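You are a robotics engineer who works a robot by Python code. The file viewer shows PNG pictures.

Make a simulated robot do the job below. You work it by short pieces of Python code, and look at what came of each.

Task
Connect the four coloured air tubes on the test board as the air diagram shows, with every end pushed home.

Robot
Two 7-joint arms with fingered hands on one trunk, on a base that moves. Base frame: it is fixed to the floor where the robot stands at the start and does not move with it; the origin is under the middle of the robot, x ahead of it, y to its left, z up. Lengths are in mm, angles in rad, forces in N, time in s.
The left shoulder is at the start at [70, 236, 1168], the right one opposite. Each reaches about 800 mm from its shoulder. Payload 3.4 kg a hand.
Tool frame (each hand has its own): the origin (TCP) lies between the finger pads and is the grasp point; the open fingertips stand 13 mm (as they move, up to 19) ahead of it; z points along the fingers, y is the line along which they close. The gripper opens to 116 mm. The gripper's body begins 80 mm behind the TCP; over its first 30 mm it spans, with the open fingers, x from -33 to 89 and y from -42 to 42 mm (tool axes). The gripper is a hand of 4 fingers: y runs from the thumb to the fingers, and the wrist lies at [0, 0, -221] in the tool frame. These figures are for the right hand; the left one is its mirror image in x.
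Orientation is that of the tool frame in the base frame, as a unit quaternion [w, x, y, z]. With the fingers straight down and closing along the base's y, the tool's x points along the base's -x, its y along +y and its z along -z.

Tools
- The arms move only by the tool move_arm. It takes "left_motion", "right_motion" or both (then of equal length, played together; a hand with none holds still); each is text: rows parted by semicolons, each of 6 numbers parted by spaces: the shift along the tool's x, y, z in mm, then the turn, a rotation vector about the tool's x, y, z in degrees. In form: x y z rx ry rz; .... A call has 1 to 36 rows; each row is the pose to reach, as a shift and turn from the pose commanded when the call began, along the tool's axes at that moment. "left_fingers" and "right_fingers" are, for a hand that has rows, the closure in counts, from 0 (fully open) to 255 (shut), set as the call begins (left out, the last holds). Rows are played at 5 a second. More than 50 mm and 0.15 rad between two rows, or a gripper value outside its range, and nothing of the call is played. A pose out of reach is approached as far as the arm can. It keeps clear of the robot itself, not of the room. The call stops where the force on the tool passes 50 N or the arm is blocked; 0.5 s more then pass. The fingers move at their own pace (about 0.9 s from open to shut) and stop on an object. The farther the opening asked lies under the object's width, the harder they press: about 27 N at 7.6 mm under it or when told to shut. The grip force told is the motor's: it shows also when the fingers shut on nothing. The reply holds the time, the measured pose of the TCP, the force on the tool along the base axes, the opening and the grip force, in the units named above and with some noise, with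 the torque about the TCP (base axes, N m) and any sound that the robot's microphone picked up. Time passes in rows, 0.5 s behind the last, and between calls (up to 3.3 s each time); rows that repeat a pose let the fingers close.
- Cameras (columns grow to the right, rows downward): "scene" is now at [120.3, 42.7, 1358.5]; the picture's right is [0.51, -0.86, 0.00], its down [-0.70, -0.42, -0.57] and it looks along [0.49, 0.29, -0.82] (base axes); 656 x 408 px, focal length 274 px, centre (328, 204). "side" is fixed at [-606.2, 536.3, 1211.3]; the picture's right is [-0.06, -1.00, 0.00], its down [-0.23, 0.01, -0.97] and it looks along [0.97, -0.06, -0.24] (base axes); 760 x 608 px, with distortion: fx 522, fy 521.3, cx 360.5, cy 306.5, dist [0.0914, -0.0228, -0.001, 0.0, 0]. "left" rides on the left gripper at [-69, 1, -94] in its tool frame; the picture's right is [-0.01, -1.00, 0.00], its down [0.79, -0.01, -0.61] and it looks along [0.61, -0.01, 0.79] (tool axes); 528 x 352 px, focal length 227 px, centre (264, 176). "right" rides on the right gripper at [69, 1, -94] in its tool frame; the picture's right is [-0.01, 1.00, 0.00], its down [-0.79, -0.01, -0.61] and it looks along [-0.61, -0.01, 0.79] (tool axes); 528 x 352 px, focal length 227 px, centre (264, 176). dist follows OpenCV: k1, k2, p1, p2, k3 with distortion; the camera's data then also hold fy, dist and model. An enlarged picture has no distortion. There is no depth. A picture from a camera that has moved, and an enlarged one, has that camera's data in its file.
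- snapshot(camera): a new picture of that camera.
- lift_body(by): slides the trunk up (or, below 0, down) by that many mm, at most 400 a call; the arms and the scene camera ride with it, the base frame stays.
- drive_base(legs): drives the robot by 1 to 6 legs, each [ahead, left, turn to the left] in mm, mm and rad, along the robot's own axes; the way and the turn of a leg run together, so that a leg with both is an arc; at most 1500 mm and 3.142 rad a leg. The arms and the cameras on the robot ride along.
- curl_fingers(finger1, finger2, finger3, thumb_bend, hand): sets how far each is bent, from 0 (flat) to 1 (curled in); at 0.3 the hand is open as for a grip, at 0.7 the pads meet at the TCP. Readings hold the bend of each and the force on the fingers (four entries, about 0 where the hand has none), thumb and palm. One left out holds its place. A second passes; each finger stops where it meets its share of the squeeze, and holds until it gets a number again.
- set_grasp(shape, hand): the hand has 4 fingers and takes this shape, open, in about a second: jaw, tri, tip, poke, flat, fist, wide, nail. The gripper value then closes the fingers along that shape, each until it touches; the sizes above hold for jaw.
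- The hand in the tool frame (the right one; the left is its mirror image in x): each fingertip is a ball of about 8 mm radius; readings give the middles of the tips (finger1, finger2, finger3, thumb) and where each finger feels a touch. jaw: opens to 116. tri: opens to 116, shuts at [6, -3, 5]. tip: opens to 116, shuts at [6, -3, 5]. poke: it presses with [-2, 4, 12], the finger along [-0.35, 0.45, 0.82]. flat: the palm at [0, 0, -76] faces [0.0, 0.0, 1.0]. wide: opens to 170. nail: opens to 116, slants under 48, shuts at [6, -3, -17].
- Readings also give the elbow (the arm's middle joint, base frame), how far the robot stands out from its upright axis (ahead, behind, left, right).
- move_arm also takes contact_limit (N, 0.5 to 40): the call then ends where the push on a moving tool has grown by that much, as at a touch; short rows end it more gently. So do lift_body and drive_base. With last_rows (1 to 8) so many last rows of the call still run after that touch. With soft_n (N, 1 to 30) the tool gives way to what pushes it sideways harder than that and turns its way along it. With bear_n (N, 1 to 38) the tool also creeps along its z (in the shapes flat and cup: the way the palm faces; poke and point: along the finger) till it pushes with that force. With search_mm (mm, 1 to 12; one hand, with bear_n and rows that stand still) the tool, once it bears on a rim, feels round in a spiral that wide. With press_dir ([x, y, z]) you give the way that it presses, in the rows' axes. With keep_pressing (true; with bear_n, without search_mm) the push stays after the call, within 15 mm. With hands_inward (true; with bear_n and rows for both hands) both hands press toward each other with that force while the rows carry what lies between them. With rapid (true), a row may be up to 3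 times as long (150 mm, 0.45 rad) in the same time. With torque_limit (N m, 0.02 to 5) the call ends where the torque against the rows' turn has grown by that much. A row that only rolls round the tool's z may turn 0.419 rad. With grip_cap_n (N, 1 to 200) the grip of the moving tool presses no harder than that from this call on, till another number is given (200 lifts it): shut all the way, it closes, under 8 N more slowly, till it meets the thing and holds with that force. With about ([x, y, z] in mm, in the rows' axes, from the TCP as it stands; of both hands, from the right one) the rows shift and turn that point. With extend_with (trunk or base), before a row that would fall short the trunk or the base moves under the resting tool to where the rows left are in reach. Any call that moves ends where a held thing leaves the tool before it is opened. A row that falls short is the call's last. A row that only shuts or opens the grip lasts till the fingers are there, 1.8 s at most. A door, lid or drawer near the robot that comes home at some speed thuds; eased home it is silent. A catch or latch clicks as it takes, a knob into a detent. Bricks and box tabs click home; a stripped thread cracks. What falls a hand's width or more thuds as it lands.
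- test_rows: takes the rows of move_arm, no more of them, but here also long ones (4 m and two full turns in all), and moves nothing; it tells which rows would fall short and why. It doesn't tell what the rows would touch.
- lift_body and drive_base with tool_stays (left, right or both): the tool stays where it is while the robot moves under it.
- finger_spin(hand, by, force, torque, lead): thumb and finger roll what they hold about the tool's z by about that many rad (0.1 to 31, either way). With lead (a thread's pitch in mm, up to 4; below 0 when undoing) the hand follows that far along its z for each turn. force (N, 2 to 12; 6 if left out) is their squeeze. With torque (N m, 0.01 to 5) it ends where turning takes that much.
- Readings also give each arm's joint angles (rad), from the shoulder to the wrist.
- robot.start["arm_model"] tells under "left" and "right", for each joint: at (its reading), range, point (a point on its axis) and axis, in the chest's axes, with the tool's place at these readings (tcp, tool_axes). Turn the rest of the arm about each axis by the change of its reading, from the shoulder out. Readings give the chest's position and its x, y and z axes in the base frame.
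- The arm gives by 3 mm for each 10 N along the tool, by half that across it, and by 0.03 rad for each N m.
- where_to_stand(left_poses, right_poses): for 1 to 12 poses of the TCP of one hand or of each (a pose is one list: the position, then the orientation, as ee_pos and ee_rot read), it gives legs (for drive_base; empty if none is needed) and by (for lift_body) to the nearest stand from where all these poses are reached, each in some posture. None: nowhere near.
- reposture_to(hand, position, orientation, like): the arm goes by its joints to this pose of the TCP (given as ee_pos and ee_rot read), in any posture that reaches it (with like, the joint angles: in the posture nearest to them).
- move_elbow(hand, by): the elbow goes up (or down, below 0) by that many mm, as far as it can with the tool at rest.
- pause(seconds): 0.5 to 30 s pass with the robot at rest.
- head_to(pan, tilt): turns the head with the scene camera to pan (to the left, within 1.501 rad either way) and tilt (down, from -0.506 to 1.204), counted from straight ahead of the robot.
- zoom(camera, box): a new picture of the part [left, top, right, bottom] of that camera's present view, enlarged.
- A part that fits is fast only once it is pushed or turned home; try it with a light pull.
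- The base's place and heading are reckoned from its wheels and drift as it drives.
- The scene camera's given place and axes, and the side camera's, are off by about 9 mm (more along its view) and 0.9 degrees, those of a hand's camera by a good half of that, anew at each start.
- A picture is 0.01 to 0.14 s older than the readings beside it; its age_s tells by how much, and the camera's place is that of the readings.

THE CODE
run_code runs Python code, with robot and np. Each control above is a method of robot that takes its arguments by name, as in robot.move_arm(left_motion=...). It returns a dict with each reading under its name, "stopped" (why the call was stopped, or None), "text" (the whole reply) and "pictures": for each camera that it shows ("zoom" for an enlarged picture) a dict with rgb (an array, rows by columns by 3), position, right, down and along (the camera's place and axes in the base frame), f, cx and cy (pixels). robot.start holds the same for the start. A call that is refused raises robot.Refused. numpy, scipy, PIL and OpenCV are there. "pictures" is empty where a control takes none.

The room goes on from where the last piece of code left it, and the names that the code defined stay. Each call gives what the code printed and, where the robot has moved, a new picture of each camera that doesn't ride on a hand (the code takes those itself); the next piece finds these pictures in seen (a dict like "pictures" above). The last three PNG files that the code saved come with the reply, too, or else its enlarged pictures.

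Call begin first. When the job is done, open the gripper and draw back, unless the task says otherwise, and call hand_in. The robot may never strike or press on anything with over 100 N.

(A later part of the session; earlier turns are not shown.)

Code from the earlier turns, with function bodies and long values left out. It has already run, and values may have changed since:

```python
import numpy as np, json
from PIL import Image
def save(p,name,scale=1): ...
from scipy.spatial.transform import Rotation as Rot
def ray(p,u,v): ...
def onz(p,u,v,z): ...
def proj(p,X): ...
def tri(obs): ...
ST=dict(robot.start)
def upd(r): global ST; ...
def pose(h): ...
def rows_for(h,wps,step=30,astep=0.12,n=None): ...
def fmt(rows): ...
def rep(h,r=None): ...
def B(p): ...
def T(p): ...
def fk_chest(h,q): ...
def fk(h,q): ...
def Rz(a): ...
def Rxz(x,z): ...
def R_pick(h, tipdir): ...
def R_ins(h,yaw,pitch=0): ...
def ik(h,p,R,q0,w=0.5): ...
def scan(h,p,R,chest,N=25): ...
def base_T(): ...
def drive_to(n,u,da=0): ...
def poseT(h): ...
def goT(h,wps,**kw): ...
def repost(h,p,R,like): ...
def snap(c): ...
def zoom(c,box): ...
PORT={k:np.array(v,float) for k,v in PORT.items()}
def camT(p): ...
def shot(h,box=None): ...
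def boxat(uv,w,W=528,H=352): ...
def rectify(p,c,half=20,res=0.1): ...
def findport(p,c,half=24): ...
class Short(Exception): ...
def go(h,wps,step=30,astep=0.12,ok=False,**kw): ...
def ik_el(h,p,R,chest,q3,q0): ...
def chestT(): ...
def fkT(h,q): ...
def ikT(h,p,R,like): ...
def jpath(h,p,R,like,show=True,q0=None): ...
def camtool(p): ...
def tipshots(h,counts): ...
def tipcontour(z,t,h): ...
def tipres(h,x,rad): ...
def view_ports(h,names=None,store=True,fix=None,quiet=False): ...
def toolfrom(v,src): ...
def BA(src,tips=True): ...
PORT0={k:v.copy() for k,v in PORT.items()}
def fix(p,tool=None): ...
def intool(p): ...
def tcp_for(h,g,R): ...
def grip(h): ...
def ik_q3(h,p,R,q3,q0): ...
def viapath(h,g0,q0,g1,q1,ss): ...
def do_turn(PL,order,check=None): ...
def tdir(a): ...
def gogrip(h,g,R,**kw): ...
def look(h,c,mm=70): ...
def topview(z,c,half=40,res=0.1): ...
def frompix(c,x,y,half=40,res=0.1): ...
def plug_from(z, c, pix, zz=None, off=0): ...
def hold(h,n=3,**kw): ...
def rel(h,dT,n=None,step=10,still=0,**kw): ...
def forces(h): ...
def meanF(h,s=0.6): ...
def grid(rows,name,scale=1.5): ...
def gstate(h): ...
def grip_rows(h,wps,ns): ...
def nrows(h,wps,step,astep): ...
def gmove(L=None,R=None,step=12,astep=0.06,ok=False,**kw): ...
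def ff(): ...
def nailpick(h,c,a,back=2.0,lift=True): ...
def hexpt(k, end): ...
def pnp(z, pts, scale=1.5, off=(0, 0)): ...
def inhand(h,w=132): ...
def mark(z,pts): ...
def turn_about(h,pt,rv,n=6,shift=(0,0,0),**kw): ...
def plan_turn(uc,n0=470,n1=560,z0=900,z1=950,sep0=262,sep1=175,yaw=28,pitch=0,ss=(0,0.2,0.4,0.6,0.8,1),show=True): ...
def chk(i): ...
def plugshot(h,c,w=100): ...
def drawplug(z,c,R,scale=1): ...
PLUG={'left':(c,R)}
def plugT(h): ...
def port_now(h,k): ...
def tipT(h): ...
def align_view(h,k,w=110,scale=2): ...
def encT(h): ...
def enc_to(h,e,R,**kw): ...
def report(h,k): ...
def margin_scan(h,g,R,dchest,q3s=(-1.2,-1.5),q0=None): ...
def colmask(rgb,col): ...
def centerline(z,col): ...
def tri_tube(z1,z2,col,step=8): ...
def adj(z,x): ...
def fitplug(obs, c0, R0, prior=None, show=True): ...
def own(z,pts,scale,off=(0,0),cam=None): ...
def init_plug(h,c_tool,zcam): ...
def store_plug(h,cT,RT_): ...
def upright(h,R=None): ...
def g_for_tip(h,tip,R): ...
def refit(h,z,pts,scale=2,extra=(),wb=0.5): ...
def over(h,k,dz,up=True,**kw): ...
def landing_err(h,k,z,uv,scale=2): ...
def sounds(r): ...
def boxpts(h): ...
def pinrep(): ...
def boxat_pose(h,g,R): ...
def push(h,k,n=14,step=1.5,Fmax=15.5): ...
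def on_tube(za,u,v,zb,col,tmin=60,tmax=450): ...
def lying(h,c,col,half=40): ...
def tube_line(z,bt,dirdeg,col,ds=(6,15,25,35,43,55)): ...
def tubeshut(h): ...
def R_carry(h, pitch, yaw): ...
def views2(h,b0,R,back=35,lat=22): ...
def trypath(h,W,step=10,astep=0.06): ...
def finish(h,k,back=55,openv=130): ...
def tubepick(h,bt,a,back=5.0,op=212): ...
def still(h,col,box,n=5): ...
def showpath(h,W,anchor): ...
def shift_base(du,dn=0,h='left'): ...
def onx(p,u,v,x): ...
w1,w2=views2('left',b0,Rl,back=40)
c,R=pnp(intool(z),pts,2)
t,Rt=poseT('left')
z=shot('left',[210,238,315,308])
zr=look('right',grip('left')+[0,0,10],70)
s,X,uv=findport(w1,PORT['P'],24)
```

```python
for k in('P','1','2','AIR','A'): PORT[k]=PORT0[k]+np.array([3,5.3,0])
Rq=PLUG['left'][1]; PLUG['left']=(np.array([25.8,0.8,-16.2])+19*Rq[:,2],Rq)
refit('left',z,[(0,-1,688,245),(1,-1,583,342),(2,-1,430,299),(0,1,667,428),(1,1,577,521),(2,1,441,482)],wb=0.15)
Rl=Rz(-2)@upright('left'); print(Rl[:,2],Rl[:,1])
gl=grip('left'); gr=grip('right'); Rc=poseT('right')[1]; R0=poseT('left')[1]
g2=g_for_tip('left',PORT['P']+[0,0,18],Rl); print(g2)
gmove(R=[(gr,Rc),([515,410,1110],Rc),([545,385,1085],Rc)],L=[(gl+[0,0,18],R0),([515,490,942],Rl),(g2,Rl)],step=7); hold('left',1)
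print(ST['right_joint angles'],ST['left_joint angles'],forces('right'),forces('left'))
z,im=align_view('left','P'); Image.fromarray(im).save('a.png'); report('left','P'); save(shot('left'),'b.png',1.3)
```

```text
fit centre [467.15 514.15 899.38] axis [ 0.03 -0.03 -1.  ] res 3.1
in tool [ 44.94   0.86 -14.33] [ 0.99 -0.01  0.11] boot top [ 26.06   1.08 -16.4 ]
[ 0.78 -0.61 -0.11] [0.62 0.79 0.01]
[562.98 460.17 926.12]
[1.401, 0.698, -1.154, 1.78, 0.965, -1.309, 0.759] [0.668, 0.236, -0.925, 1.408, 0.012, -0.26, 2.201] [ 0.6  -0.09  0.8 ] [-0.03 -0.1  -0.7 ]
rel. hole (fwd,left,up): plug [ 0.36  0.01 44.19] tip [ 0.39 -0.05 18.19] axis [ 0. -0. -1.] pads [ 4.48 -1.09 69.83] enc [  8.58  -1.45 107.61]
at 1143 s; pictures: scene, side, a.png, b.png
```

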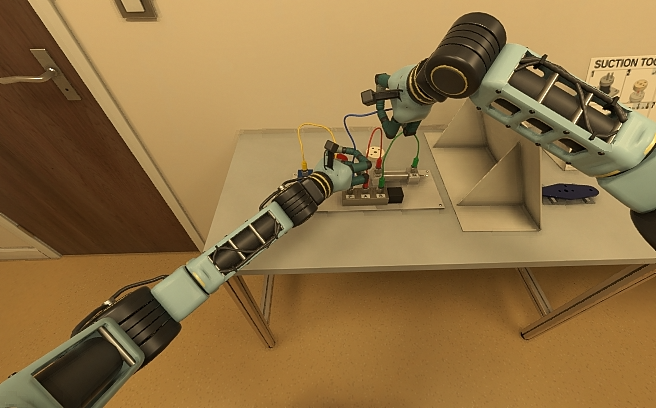

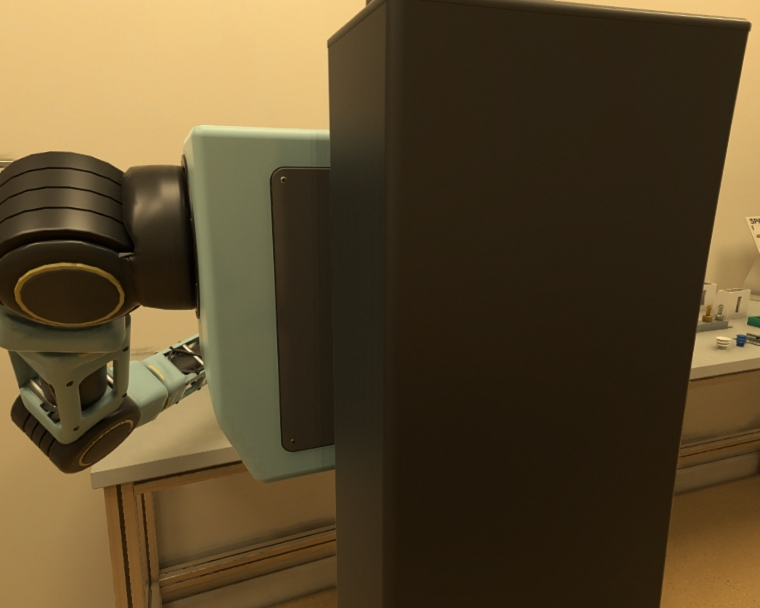

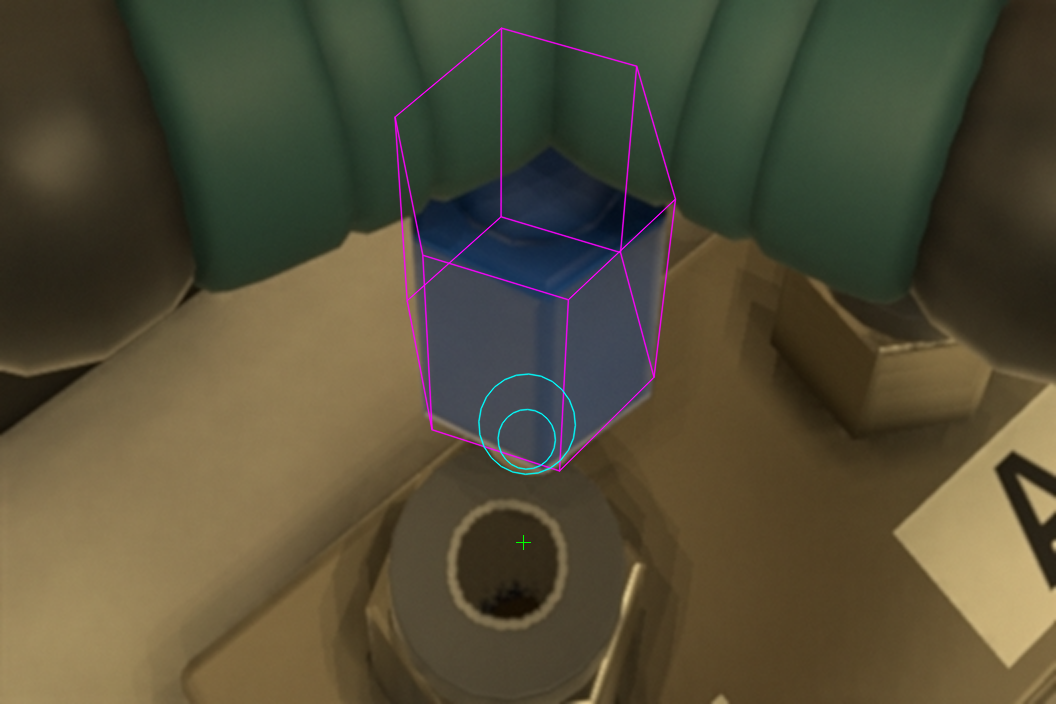

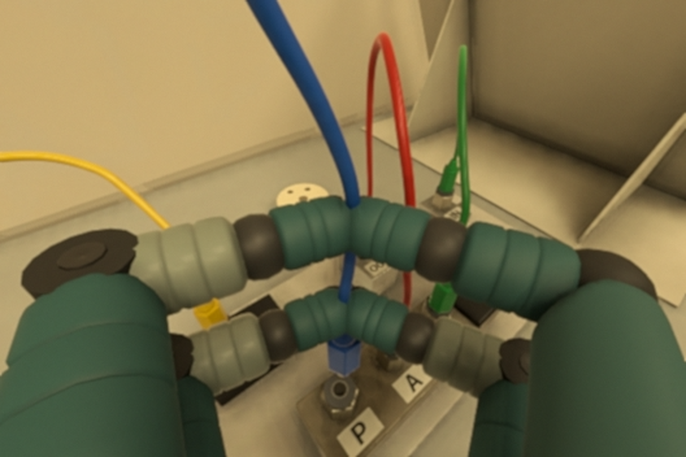

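```python
refit('left',z,[(0,-1,667,215),(1,-1,552,298),(2,-1,413,240),(0,1,651,395),(1,1,543,473),(2,1,425,415)],wb=0.2)
X=onz(fix(z),507/2,565/2,PORT['P'][2]); print(X-PORT['P']); PORT['P']=X.copy()
Rl=upright('left')
gmove(R=[([545,385,1072],Rc)],L=[(g_for_tip('left',X+[0,0,6],Rl),Rl)],step=3); hold('left',1)
z,im=align_view('left','P'); Image.fromarray(im).save('a.png'); report('left','P')
sc=shot('scene',[320,160,390,204]); save(sc,'b.png',1)
```

```text
fit centre [560.69 463.33 900.65] axis [-0.01 -0.   -1.  ] res 1.7
in tool [ 44.96   0.75 -14.29] [ 0.99 -0.02  0.1 ] boot top [ 26.07   1.04 -16.27]
[-0.2   1.49  0.  ]
rel. hole (fwd,left,up): plug [ 1.76 -1.4  31.38] tip [ 1.79 -1.41  5.38] axis [ 0. -0. -1.] pads [ 5.72 -2.53 57.06] enc [ 9.63 -3.08 94.85]
at 1144 s; pictures: scene, side, a.png, b.png
```

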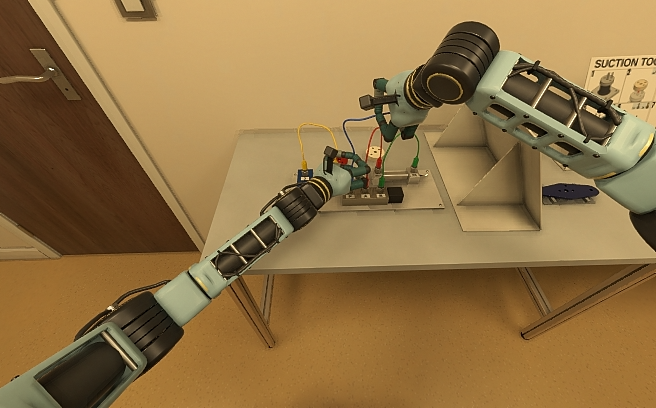

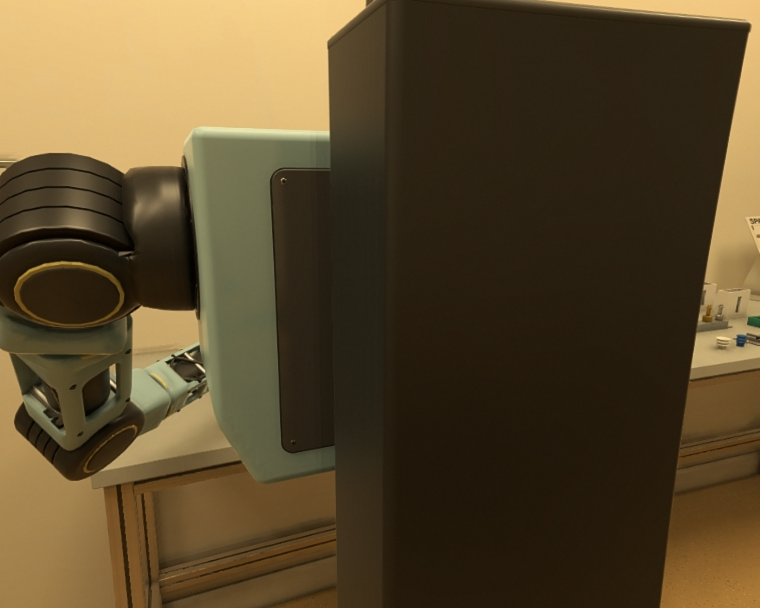

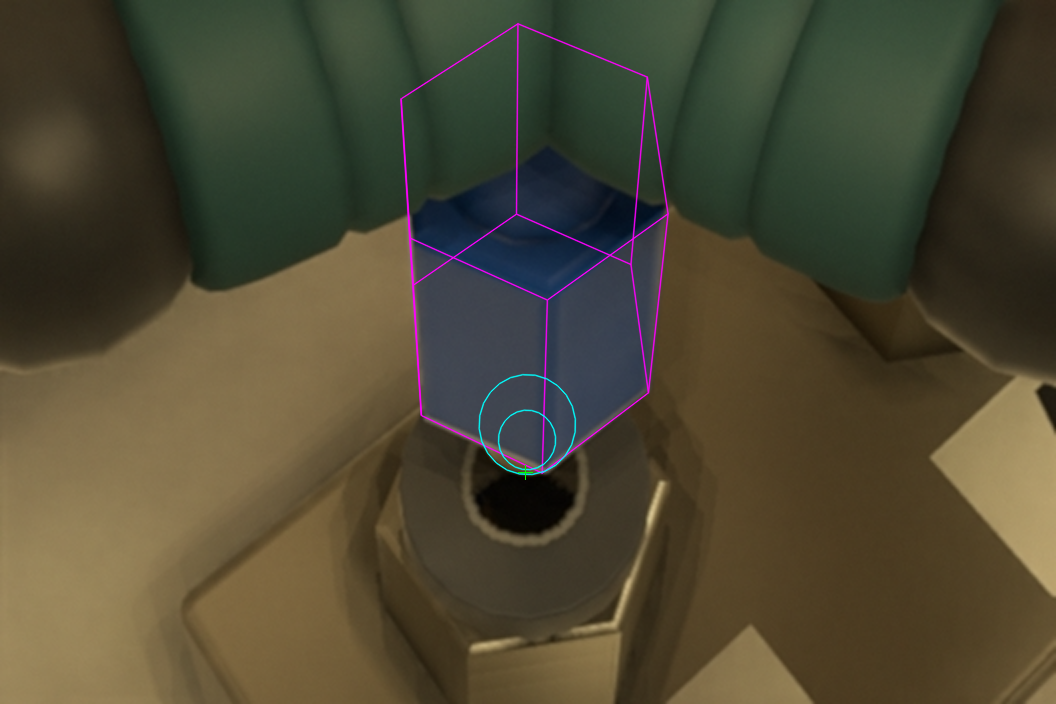

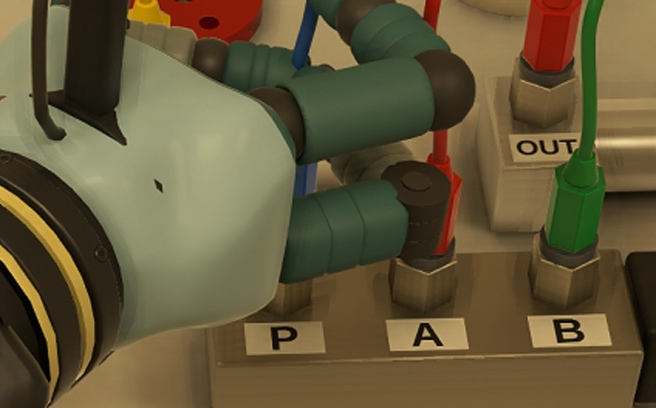

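```python
d=landing_err('left','P',z,(525,479))
r=rel('left',[d[0],d[1],-9.5],n=10,contact_limit=2.5); F=meanF('left'); print(r['stopped'],F); report('left','P')
z,im=align_view('left','P'); Image.fromarray(im).save('a.png')
```

```text
err [-0.3   0.31 -5.38]
None [0.04 0.01 0.78]
rel. hole (fwd,left,up): plug [ 2.21  0.49 21.83] tip [ 2.17  0.47 -4.17] axis [-0. -0. -1.] pads [ 6.24 -0.62 47.5 ] enc [10.26 -1.16 85.28]
at 1147 s; pictures: scene, side, a.png
```

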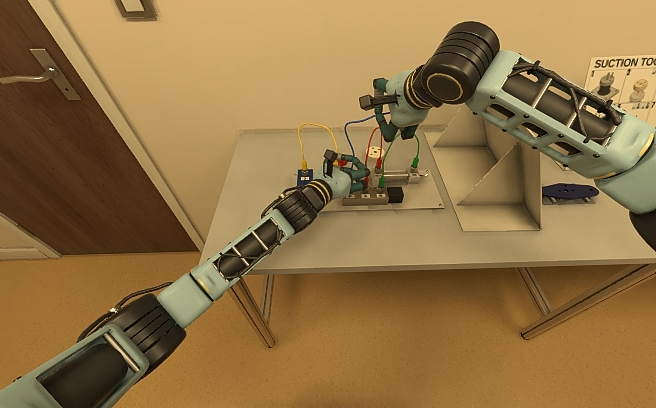

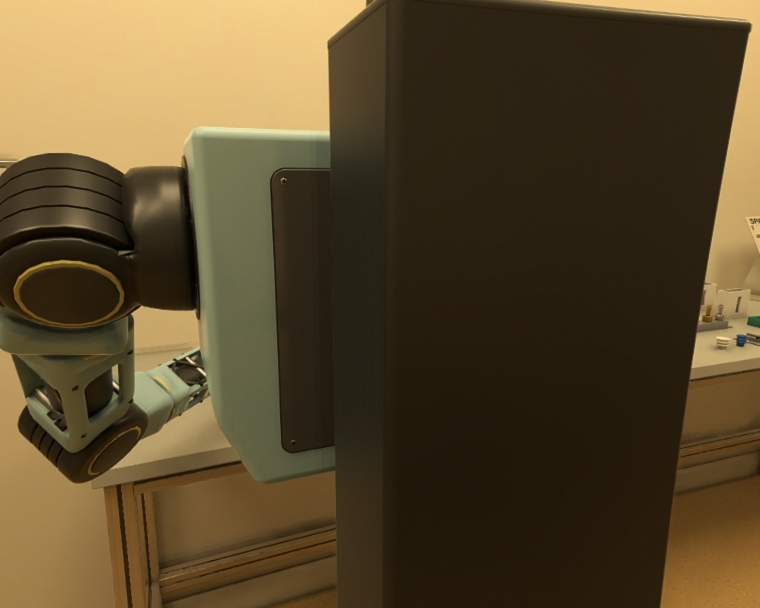

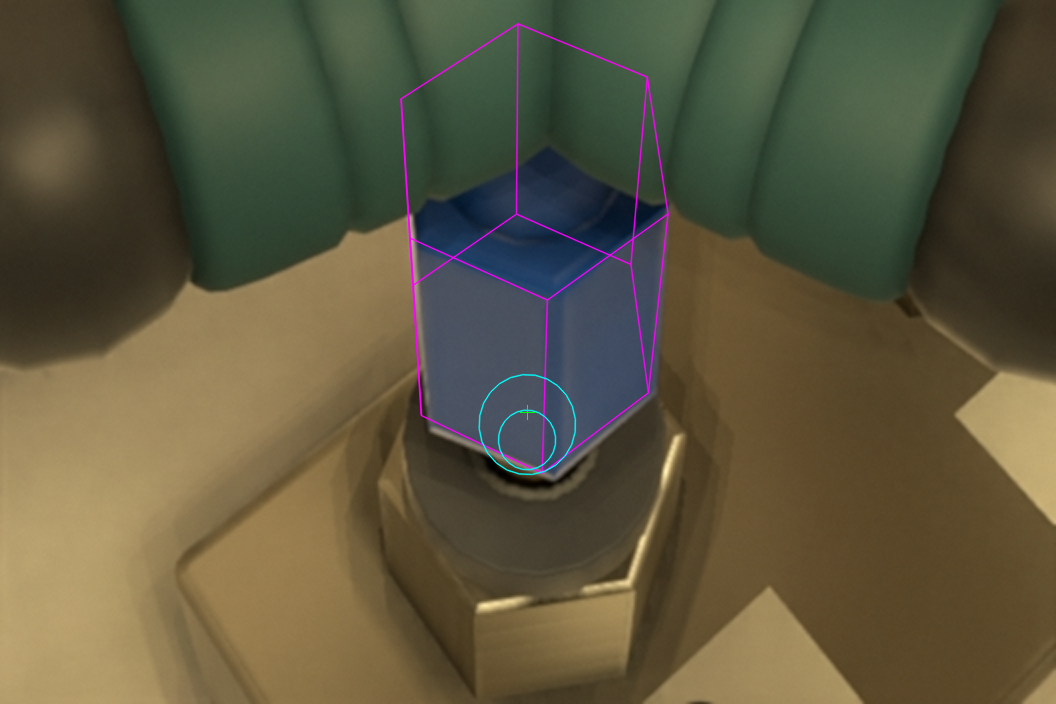

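```python
rel('left',-1.4*tdir(-38)-0.4*tdir(52),n=2,still=1)
hd=push('left','P',n=18)
z,im=align_view('left','P'); save(z,'a.png',1.3); gstate('left')
```

```text
0 None [ 3.  -3.4 47.6] F [0.29 0.15 1.48] None
1 None [ 1.8 -4.1 46.3] F [-0.11  0.11  2.78] None
2 None [ 2.2 -4.2 44.1] F [ 0.23 -0.08  3.21] None
3 None [ 1.6 -3.9 44.7] F [-0.1   0.22  3.05] None
4 None [ 0.7 -2.8 42.5] F [ 0.   -0.28  5.1 ] None
5 None [ 1.7 -4.5 41. ] F [ 0.03 -0.56  5.31] None
6 None [ 2.8 -3.2 40.3] F [0.33 0.33 7.74] None
7 None [ 0.6 -3.6 40. ] F [0.39 0.31 9.04] None
8 None [ 1.3 -3.6 39.5] F [ 0.13  0.34 12.28] None
9 None [ 3.  -3.3 36.7] F [0.18 0.3  8.31] snap
10 None [ 2.4 -2.9 35.1] F [ 0.21  0.42 10.1 ] None
11 None [ 2.6 -3.  34.6] F [-0.84  1.02 14.18] None
12 None [ 1.4 -2.7 34.6] F [ 0.26  1.6  15.66] None
left w 0.0 gf 27.4 [0.0, 0.0, 0.0, 0.0, 0.0, 0.0] [[-19.2, 5.0, -17.7], [18.9, 5.8, -17.5], [18.4, -5.1, -18.8], [-19.3, -3.6, -17.8]] F [-0.17  1.1  16.2 ] grip [561.67 462.48 891.07]
at 1162 s; pictures: scene, side, a.png
```

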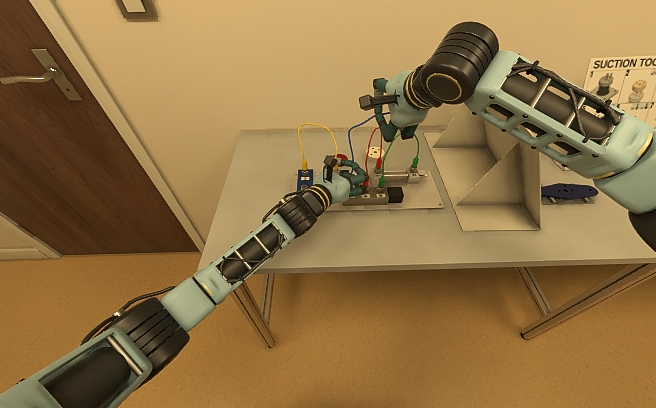

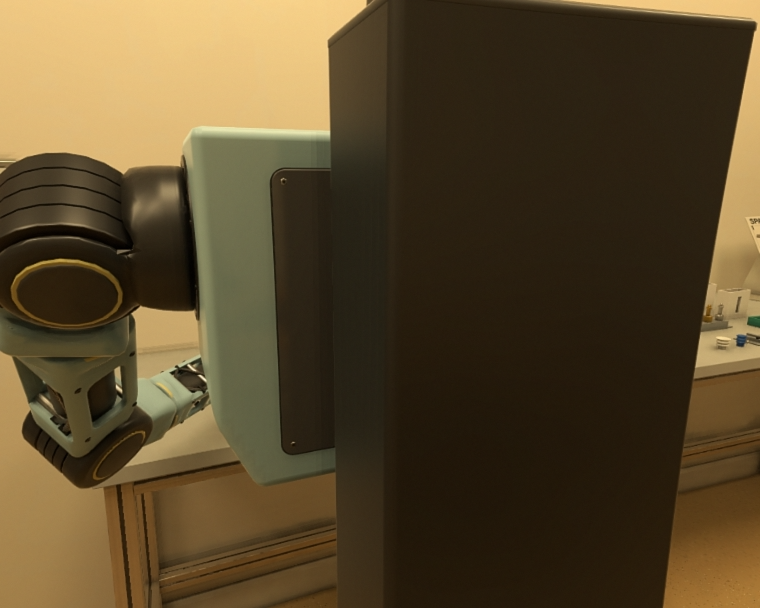

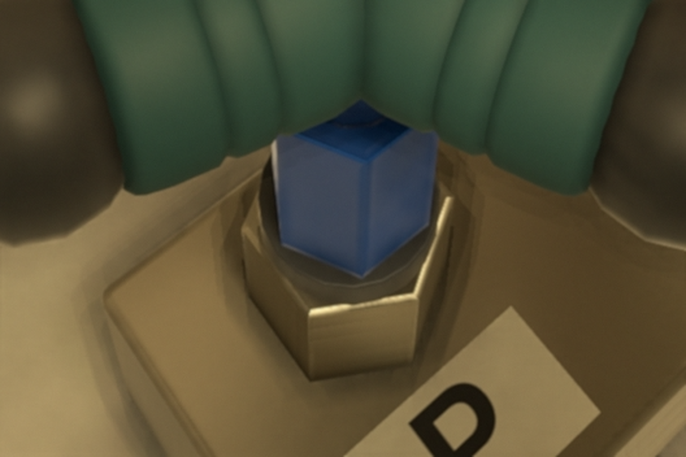

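```python
a,b=finish('left','P',openv=170,back=60); grid([[a,b]],'a.png',1.2)
gmove(L=[([455,580,935],R_ins('left',-40,0)),([450,700,935],R_ins('left',-42,0))],step=12,left_fingers=100)
R0=poseT('right')[1]; R1=R_ins('right',32,15); rv=Rot.from_matrix(R0.T@R1).as_rotvec(); Rm=R0@Rot.from_rotvec(rv*0.45).as_matrix()
W=[([500,412,1030],Rm),([478,455,958],R1)]; W2=[([492,540,948],R_ins('right',32,12)),([535,572,942],R_ins('right',32,10))]
showpath('right',W+W2,PORT['P']+[0,0,30]); trypath('right',W)
s,X=port_now('left','1'); print(s,X,X-PORT['1'])
```

```text
ease [-1.46  0.19 -0.53]
pull [ 2.9 -1.1 36.7] [-1.24  0.38 -2.65]
back None
[ 532.  396. 1059.] [ 1.31  0.74 -1.14  1.84  0.94 -1.2   0.97] 0.0 tether 187.0
[ 516.  404. 1044.] [ 1.2   0.79 -1.09  1.93  0.9  -1.1   1.18] 0.0 tether 182.0
[ 500.  412. 1030.] [ 1.08  0.84 -1.04  2.02  0.83 -1.    1.41] 0.0 tether 178.0
[ 493.  426. 1006.] [ 0.9   0.83 -0.97  2.05  0.67 -0.87  1.67] 0.0 tether 163.0
[485. 441. 982.] [ 0.67  0.78 -0.86  2.07  0.45 -0.75  1.93] 0.0 tether 147.0
[478. 455. 958.] [ 0.42  0.65 -0.73  2.06  0.22 -0.65  2.14] 0.0 tether 131.0
[483. 483. 955.] [ 0.43  0.55 -0.76  2.01  0.14 -0.66  2.14] 0.0 tether 128.0
[487. 512. 951.] [ 0.44  0.44 -0.78  1.94  0.06 -0.66  2.14] 0.0 tether 132.0
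[492. 540. 948.] [ 0.44  0.34 -0.8   1.87 -0.02 -0.65  2.15] 0.0 tether 141.0
[506. 551. 946.] [ 0.47  0.29 -0.81  1.79 -0.04 -0.61  2.15] 0.0 tether 140.0
[521. 561. 944.] [ 0.51  0.24 -0.81  1.7  -0.05 -0.57  2.15] 0.0 tether 142.0
[535. 572. 942.] [ 0.54  0.19 -0.82  1.61 -0.07 -0.53  2.15] 0.0 tether 146.0
26 every row is in reach
right fingertips at the last pose, as now bent (base frame): [[327.0, 577.0, 995.0], [318.0, 570.0, 959.0], [310.0, 577.0, 959.0], [318.0, 585.0, 995.0]]
0.9558931589126587 [562.65 585.07 853.65] [-1.9  1.4  0. ]
at 1175 s; pictures: scene, side, a.png
```

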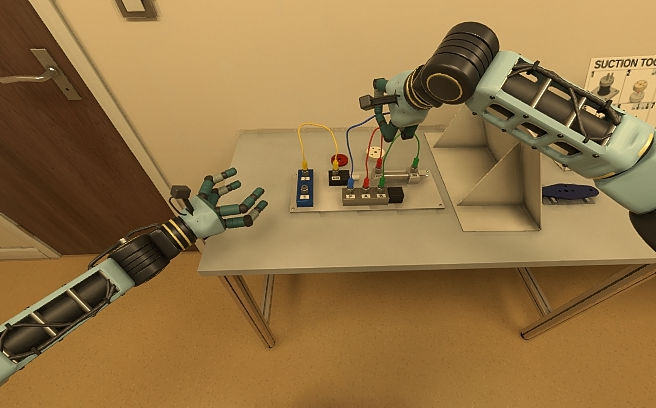

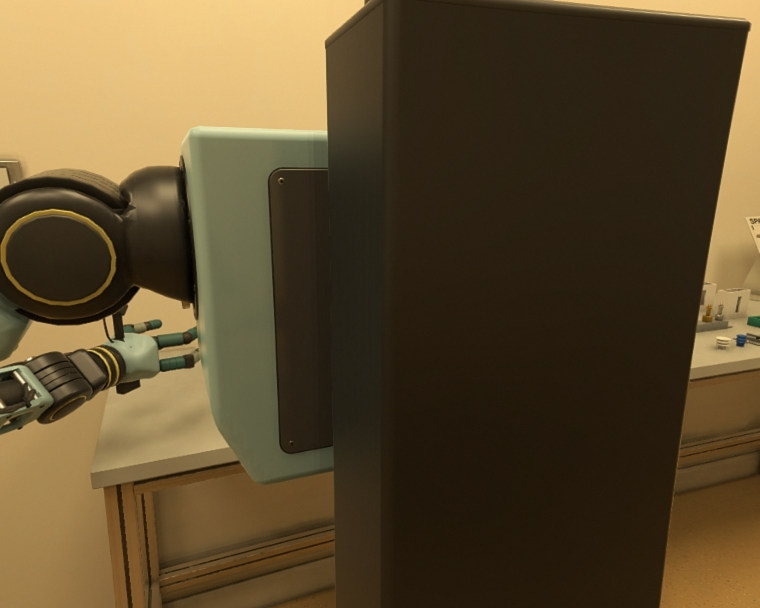

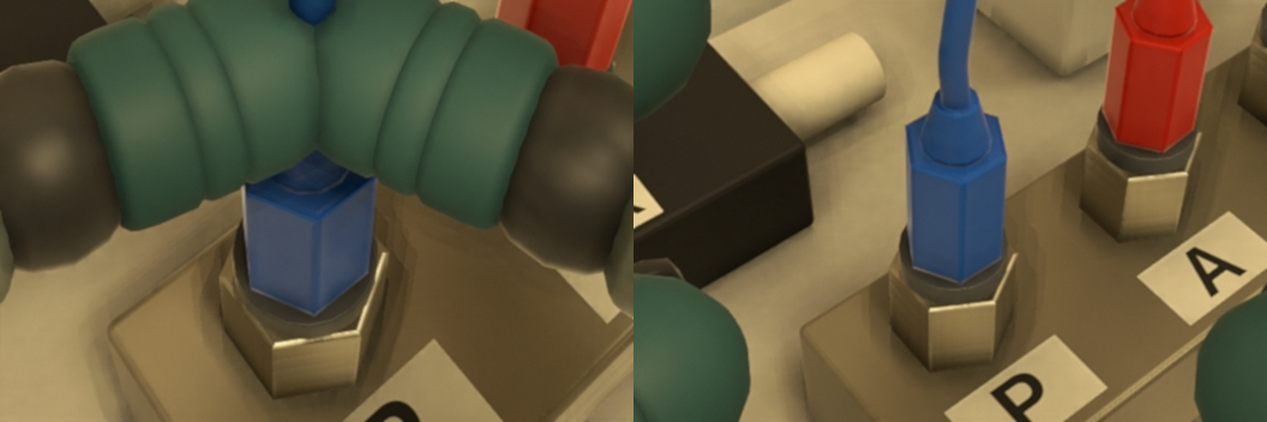

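```python
import inspect
print(gstate('right'))
p=shot('right'); save(p,'r.png',2)
p=shot('left'); save(p,'l.png',2)
p=shot('scene'); save(p,'s.png',2)
```

```text
right w 0.0 gf 12.0 [0.0, 0.0, 0.1, 0.0, 0.0, 0.0] [[18.7, 7.5, -16.2], [-19.4, 5.9, -18.8], [-19.4, -6.2, -16.7], [19.4, -4.9, -16.5]] F [ 0.47  0.16 -0.4 ] grip [ 547.04  388.13 1073.73]
None
at 1175 s; pictures: r.png, l.png, s.png
```

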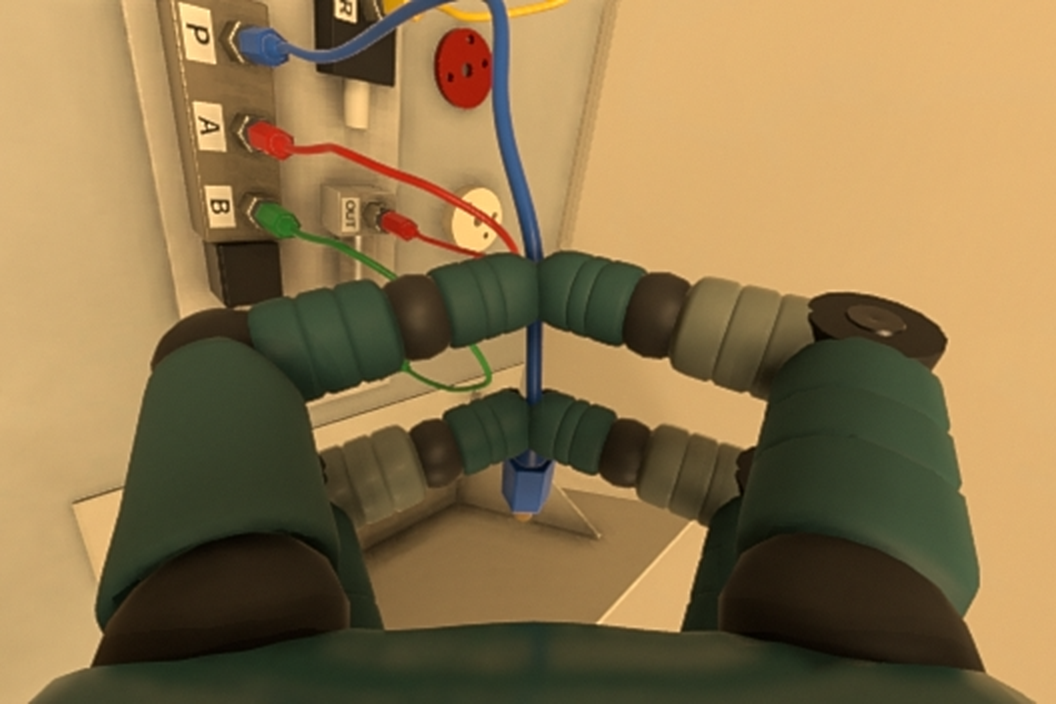

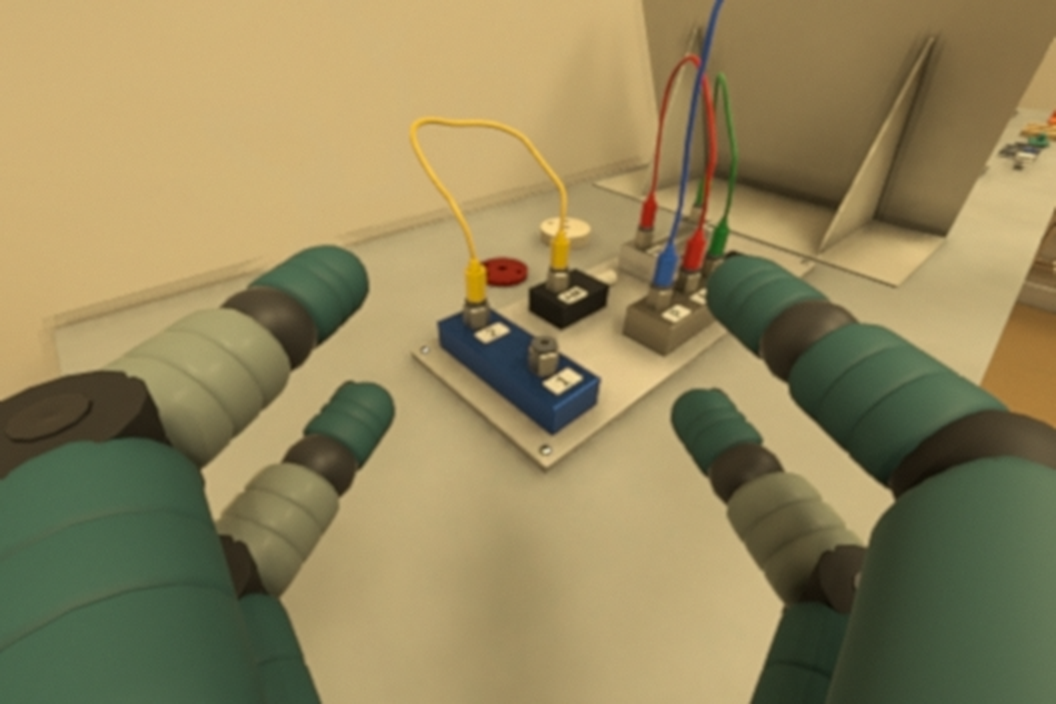

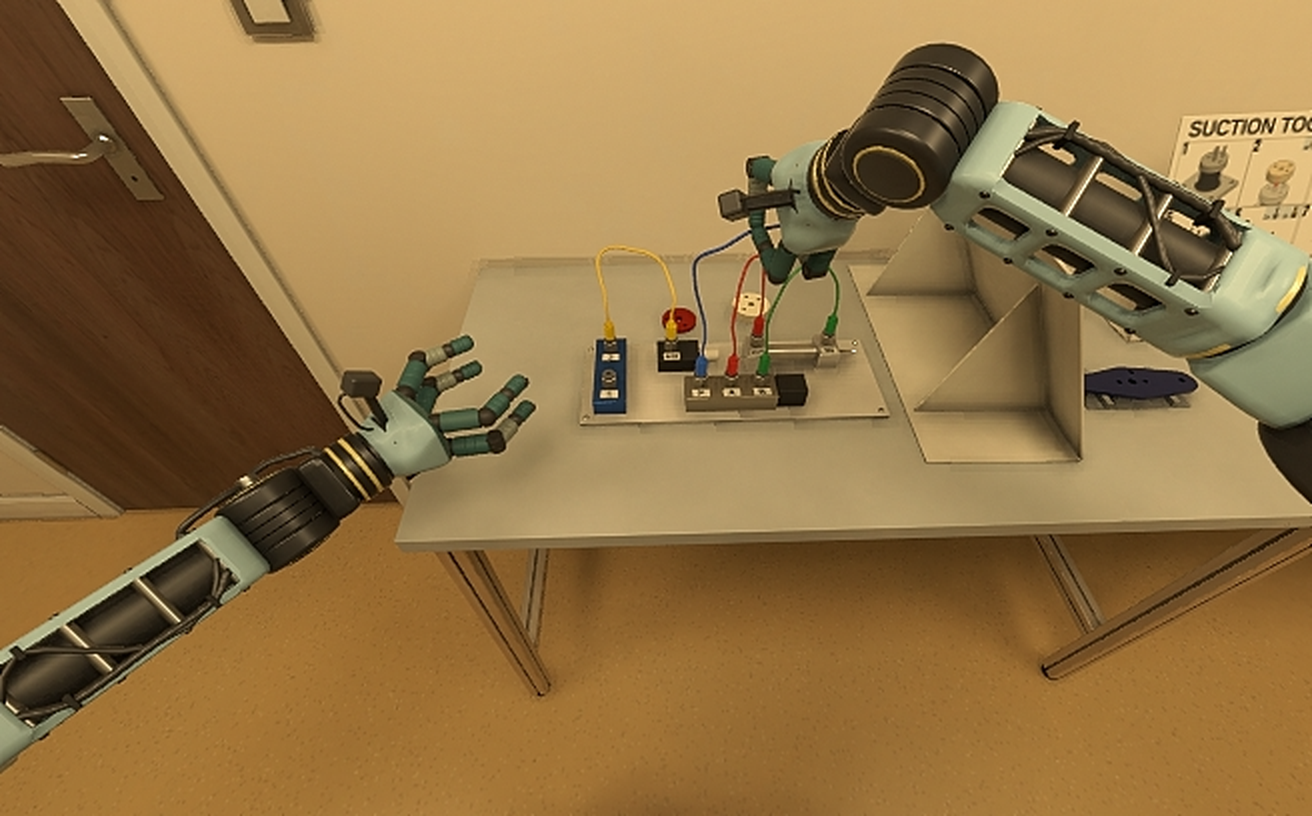

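```python
r=gmove(R=W,step=10)
gstate('right')
p=shot('right'); save(p,'r.png',2)
p=shot('left'); save(p,'l.png',2)
p=shot('scene'); save(p,'s.png',2)
```

```text
right w 0.0 gf 11.7 [0.0, 0.1, 0.0, 0.1, 0.0, 0.0] [[18.7, 7.5, -16.2], [-19.4, 5.9, -18.8], [-19.4, -6.2, -16.7], [19.4, -4.9, -16.5]] F [-0.72 -0.61 -0.9 ] grip [478.56 451.12 956.85]
at 1181 s; pictures: scene, side, r.png, l.png, s.png
```

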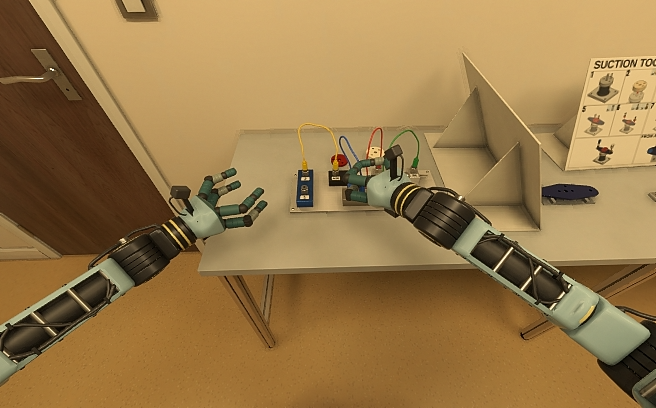

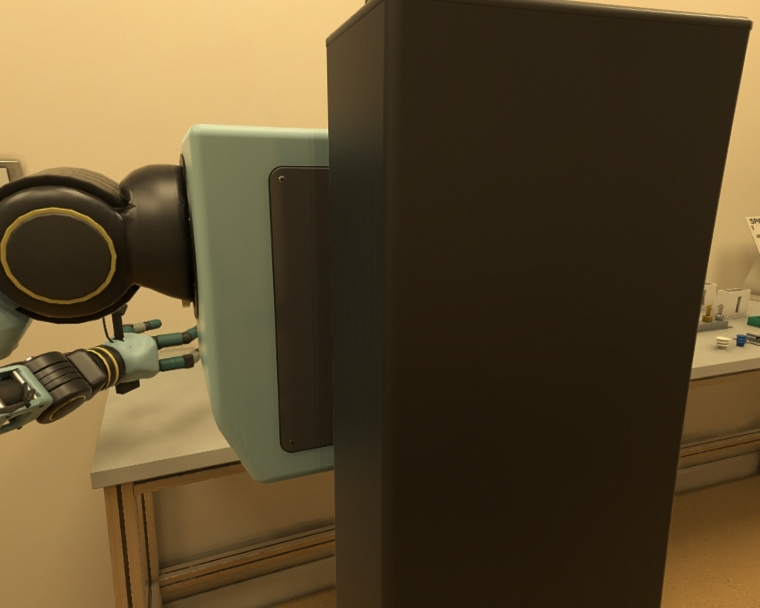

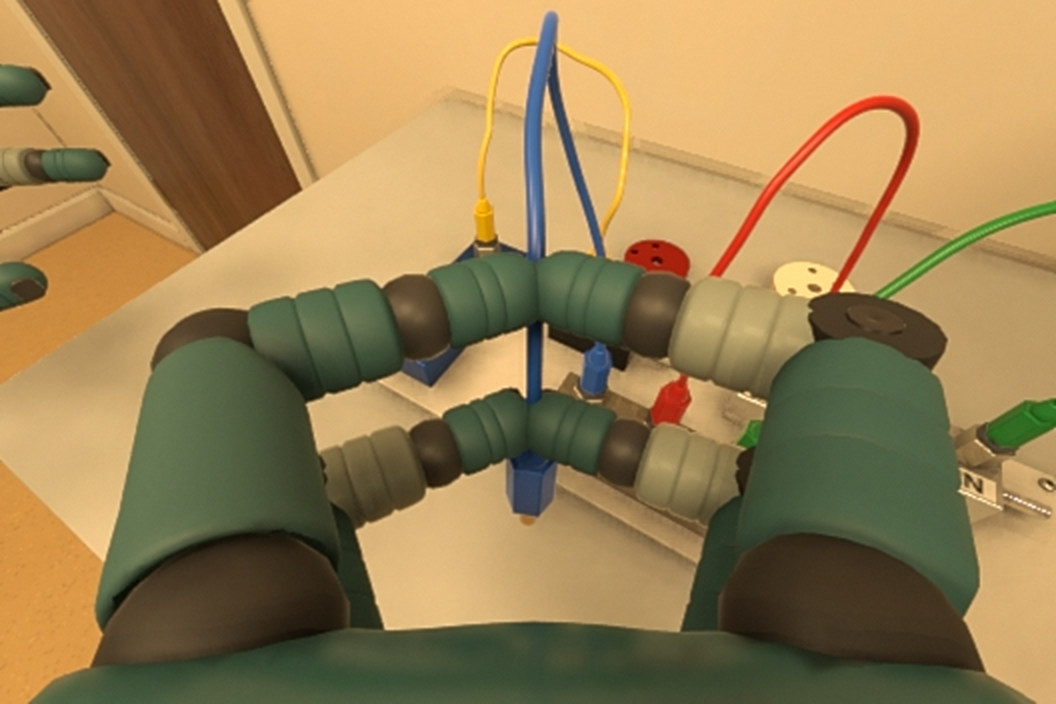

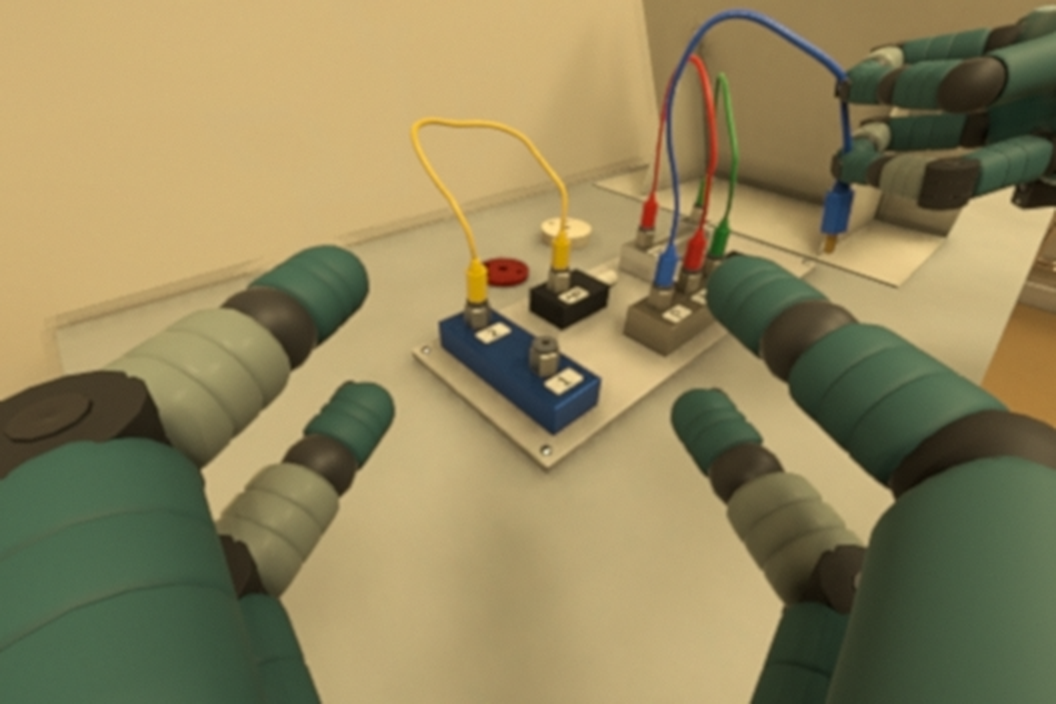

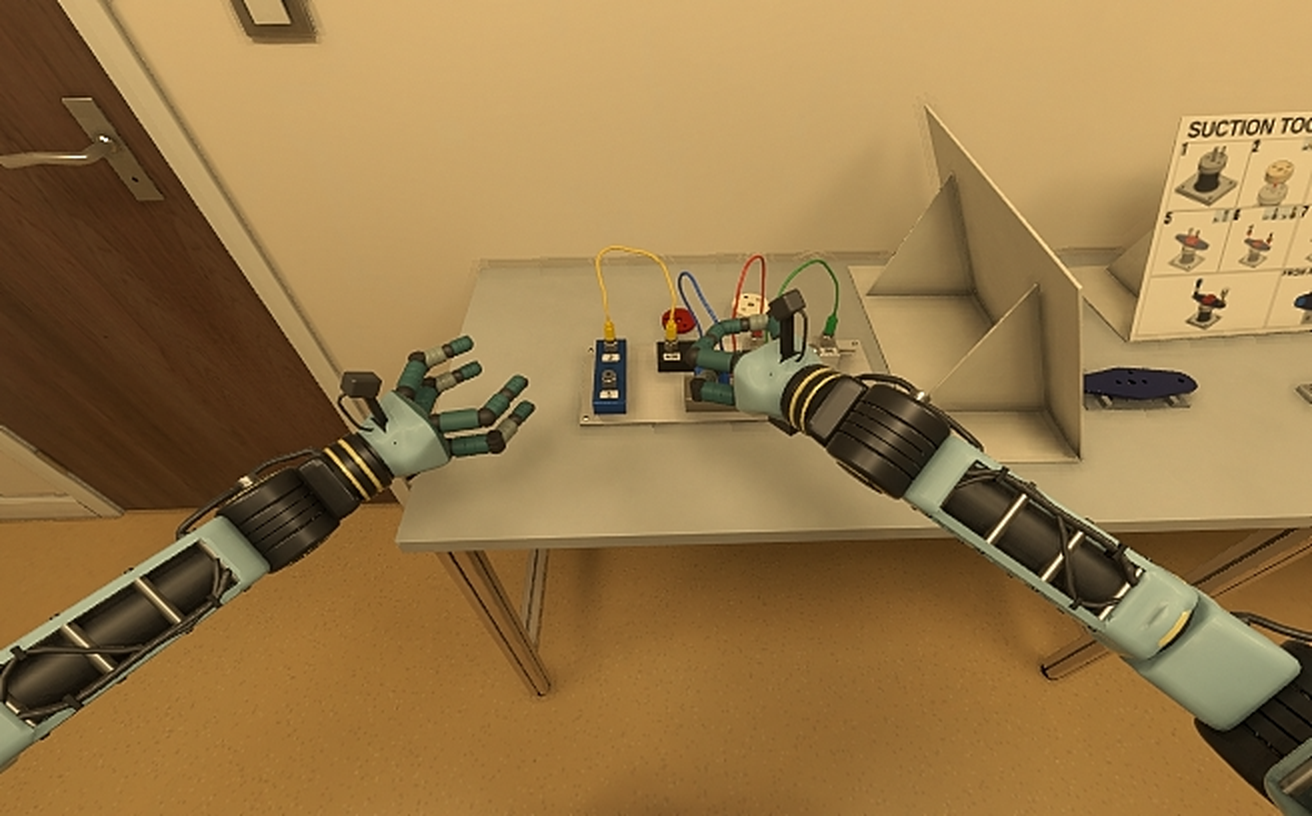

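```python
PORT['1']=np.array([563.5,584.5,853.6])
r=gmove(R=W2,step=8)
gstate('right')
z=shot('right',[215,195,320,265]); save(z,'r.png',2)
p=shot('left'); save(p,'l.png',2)
p=shot('right'); save(p,'s.png',2)
```

```text
right w 0.0 gf 13.0 [0.0, 0.1, 0.0, 0.0, 0.0, 0.0] [[18.7, 7.5, -16.2], [-19.4, 5.9, -18.8], [-19.4, -6.2, -16.7], [19.4, -4.9, -16.5]] F [0.32 0.   0.  ] grip [533.58 573.46 944.31]
at 1186 s; pictures: scene, side, r.png, l.png, s.png
```

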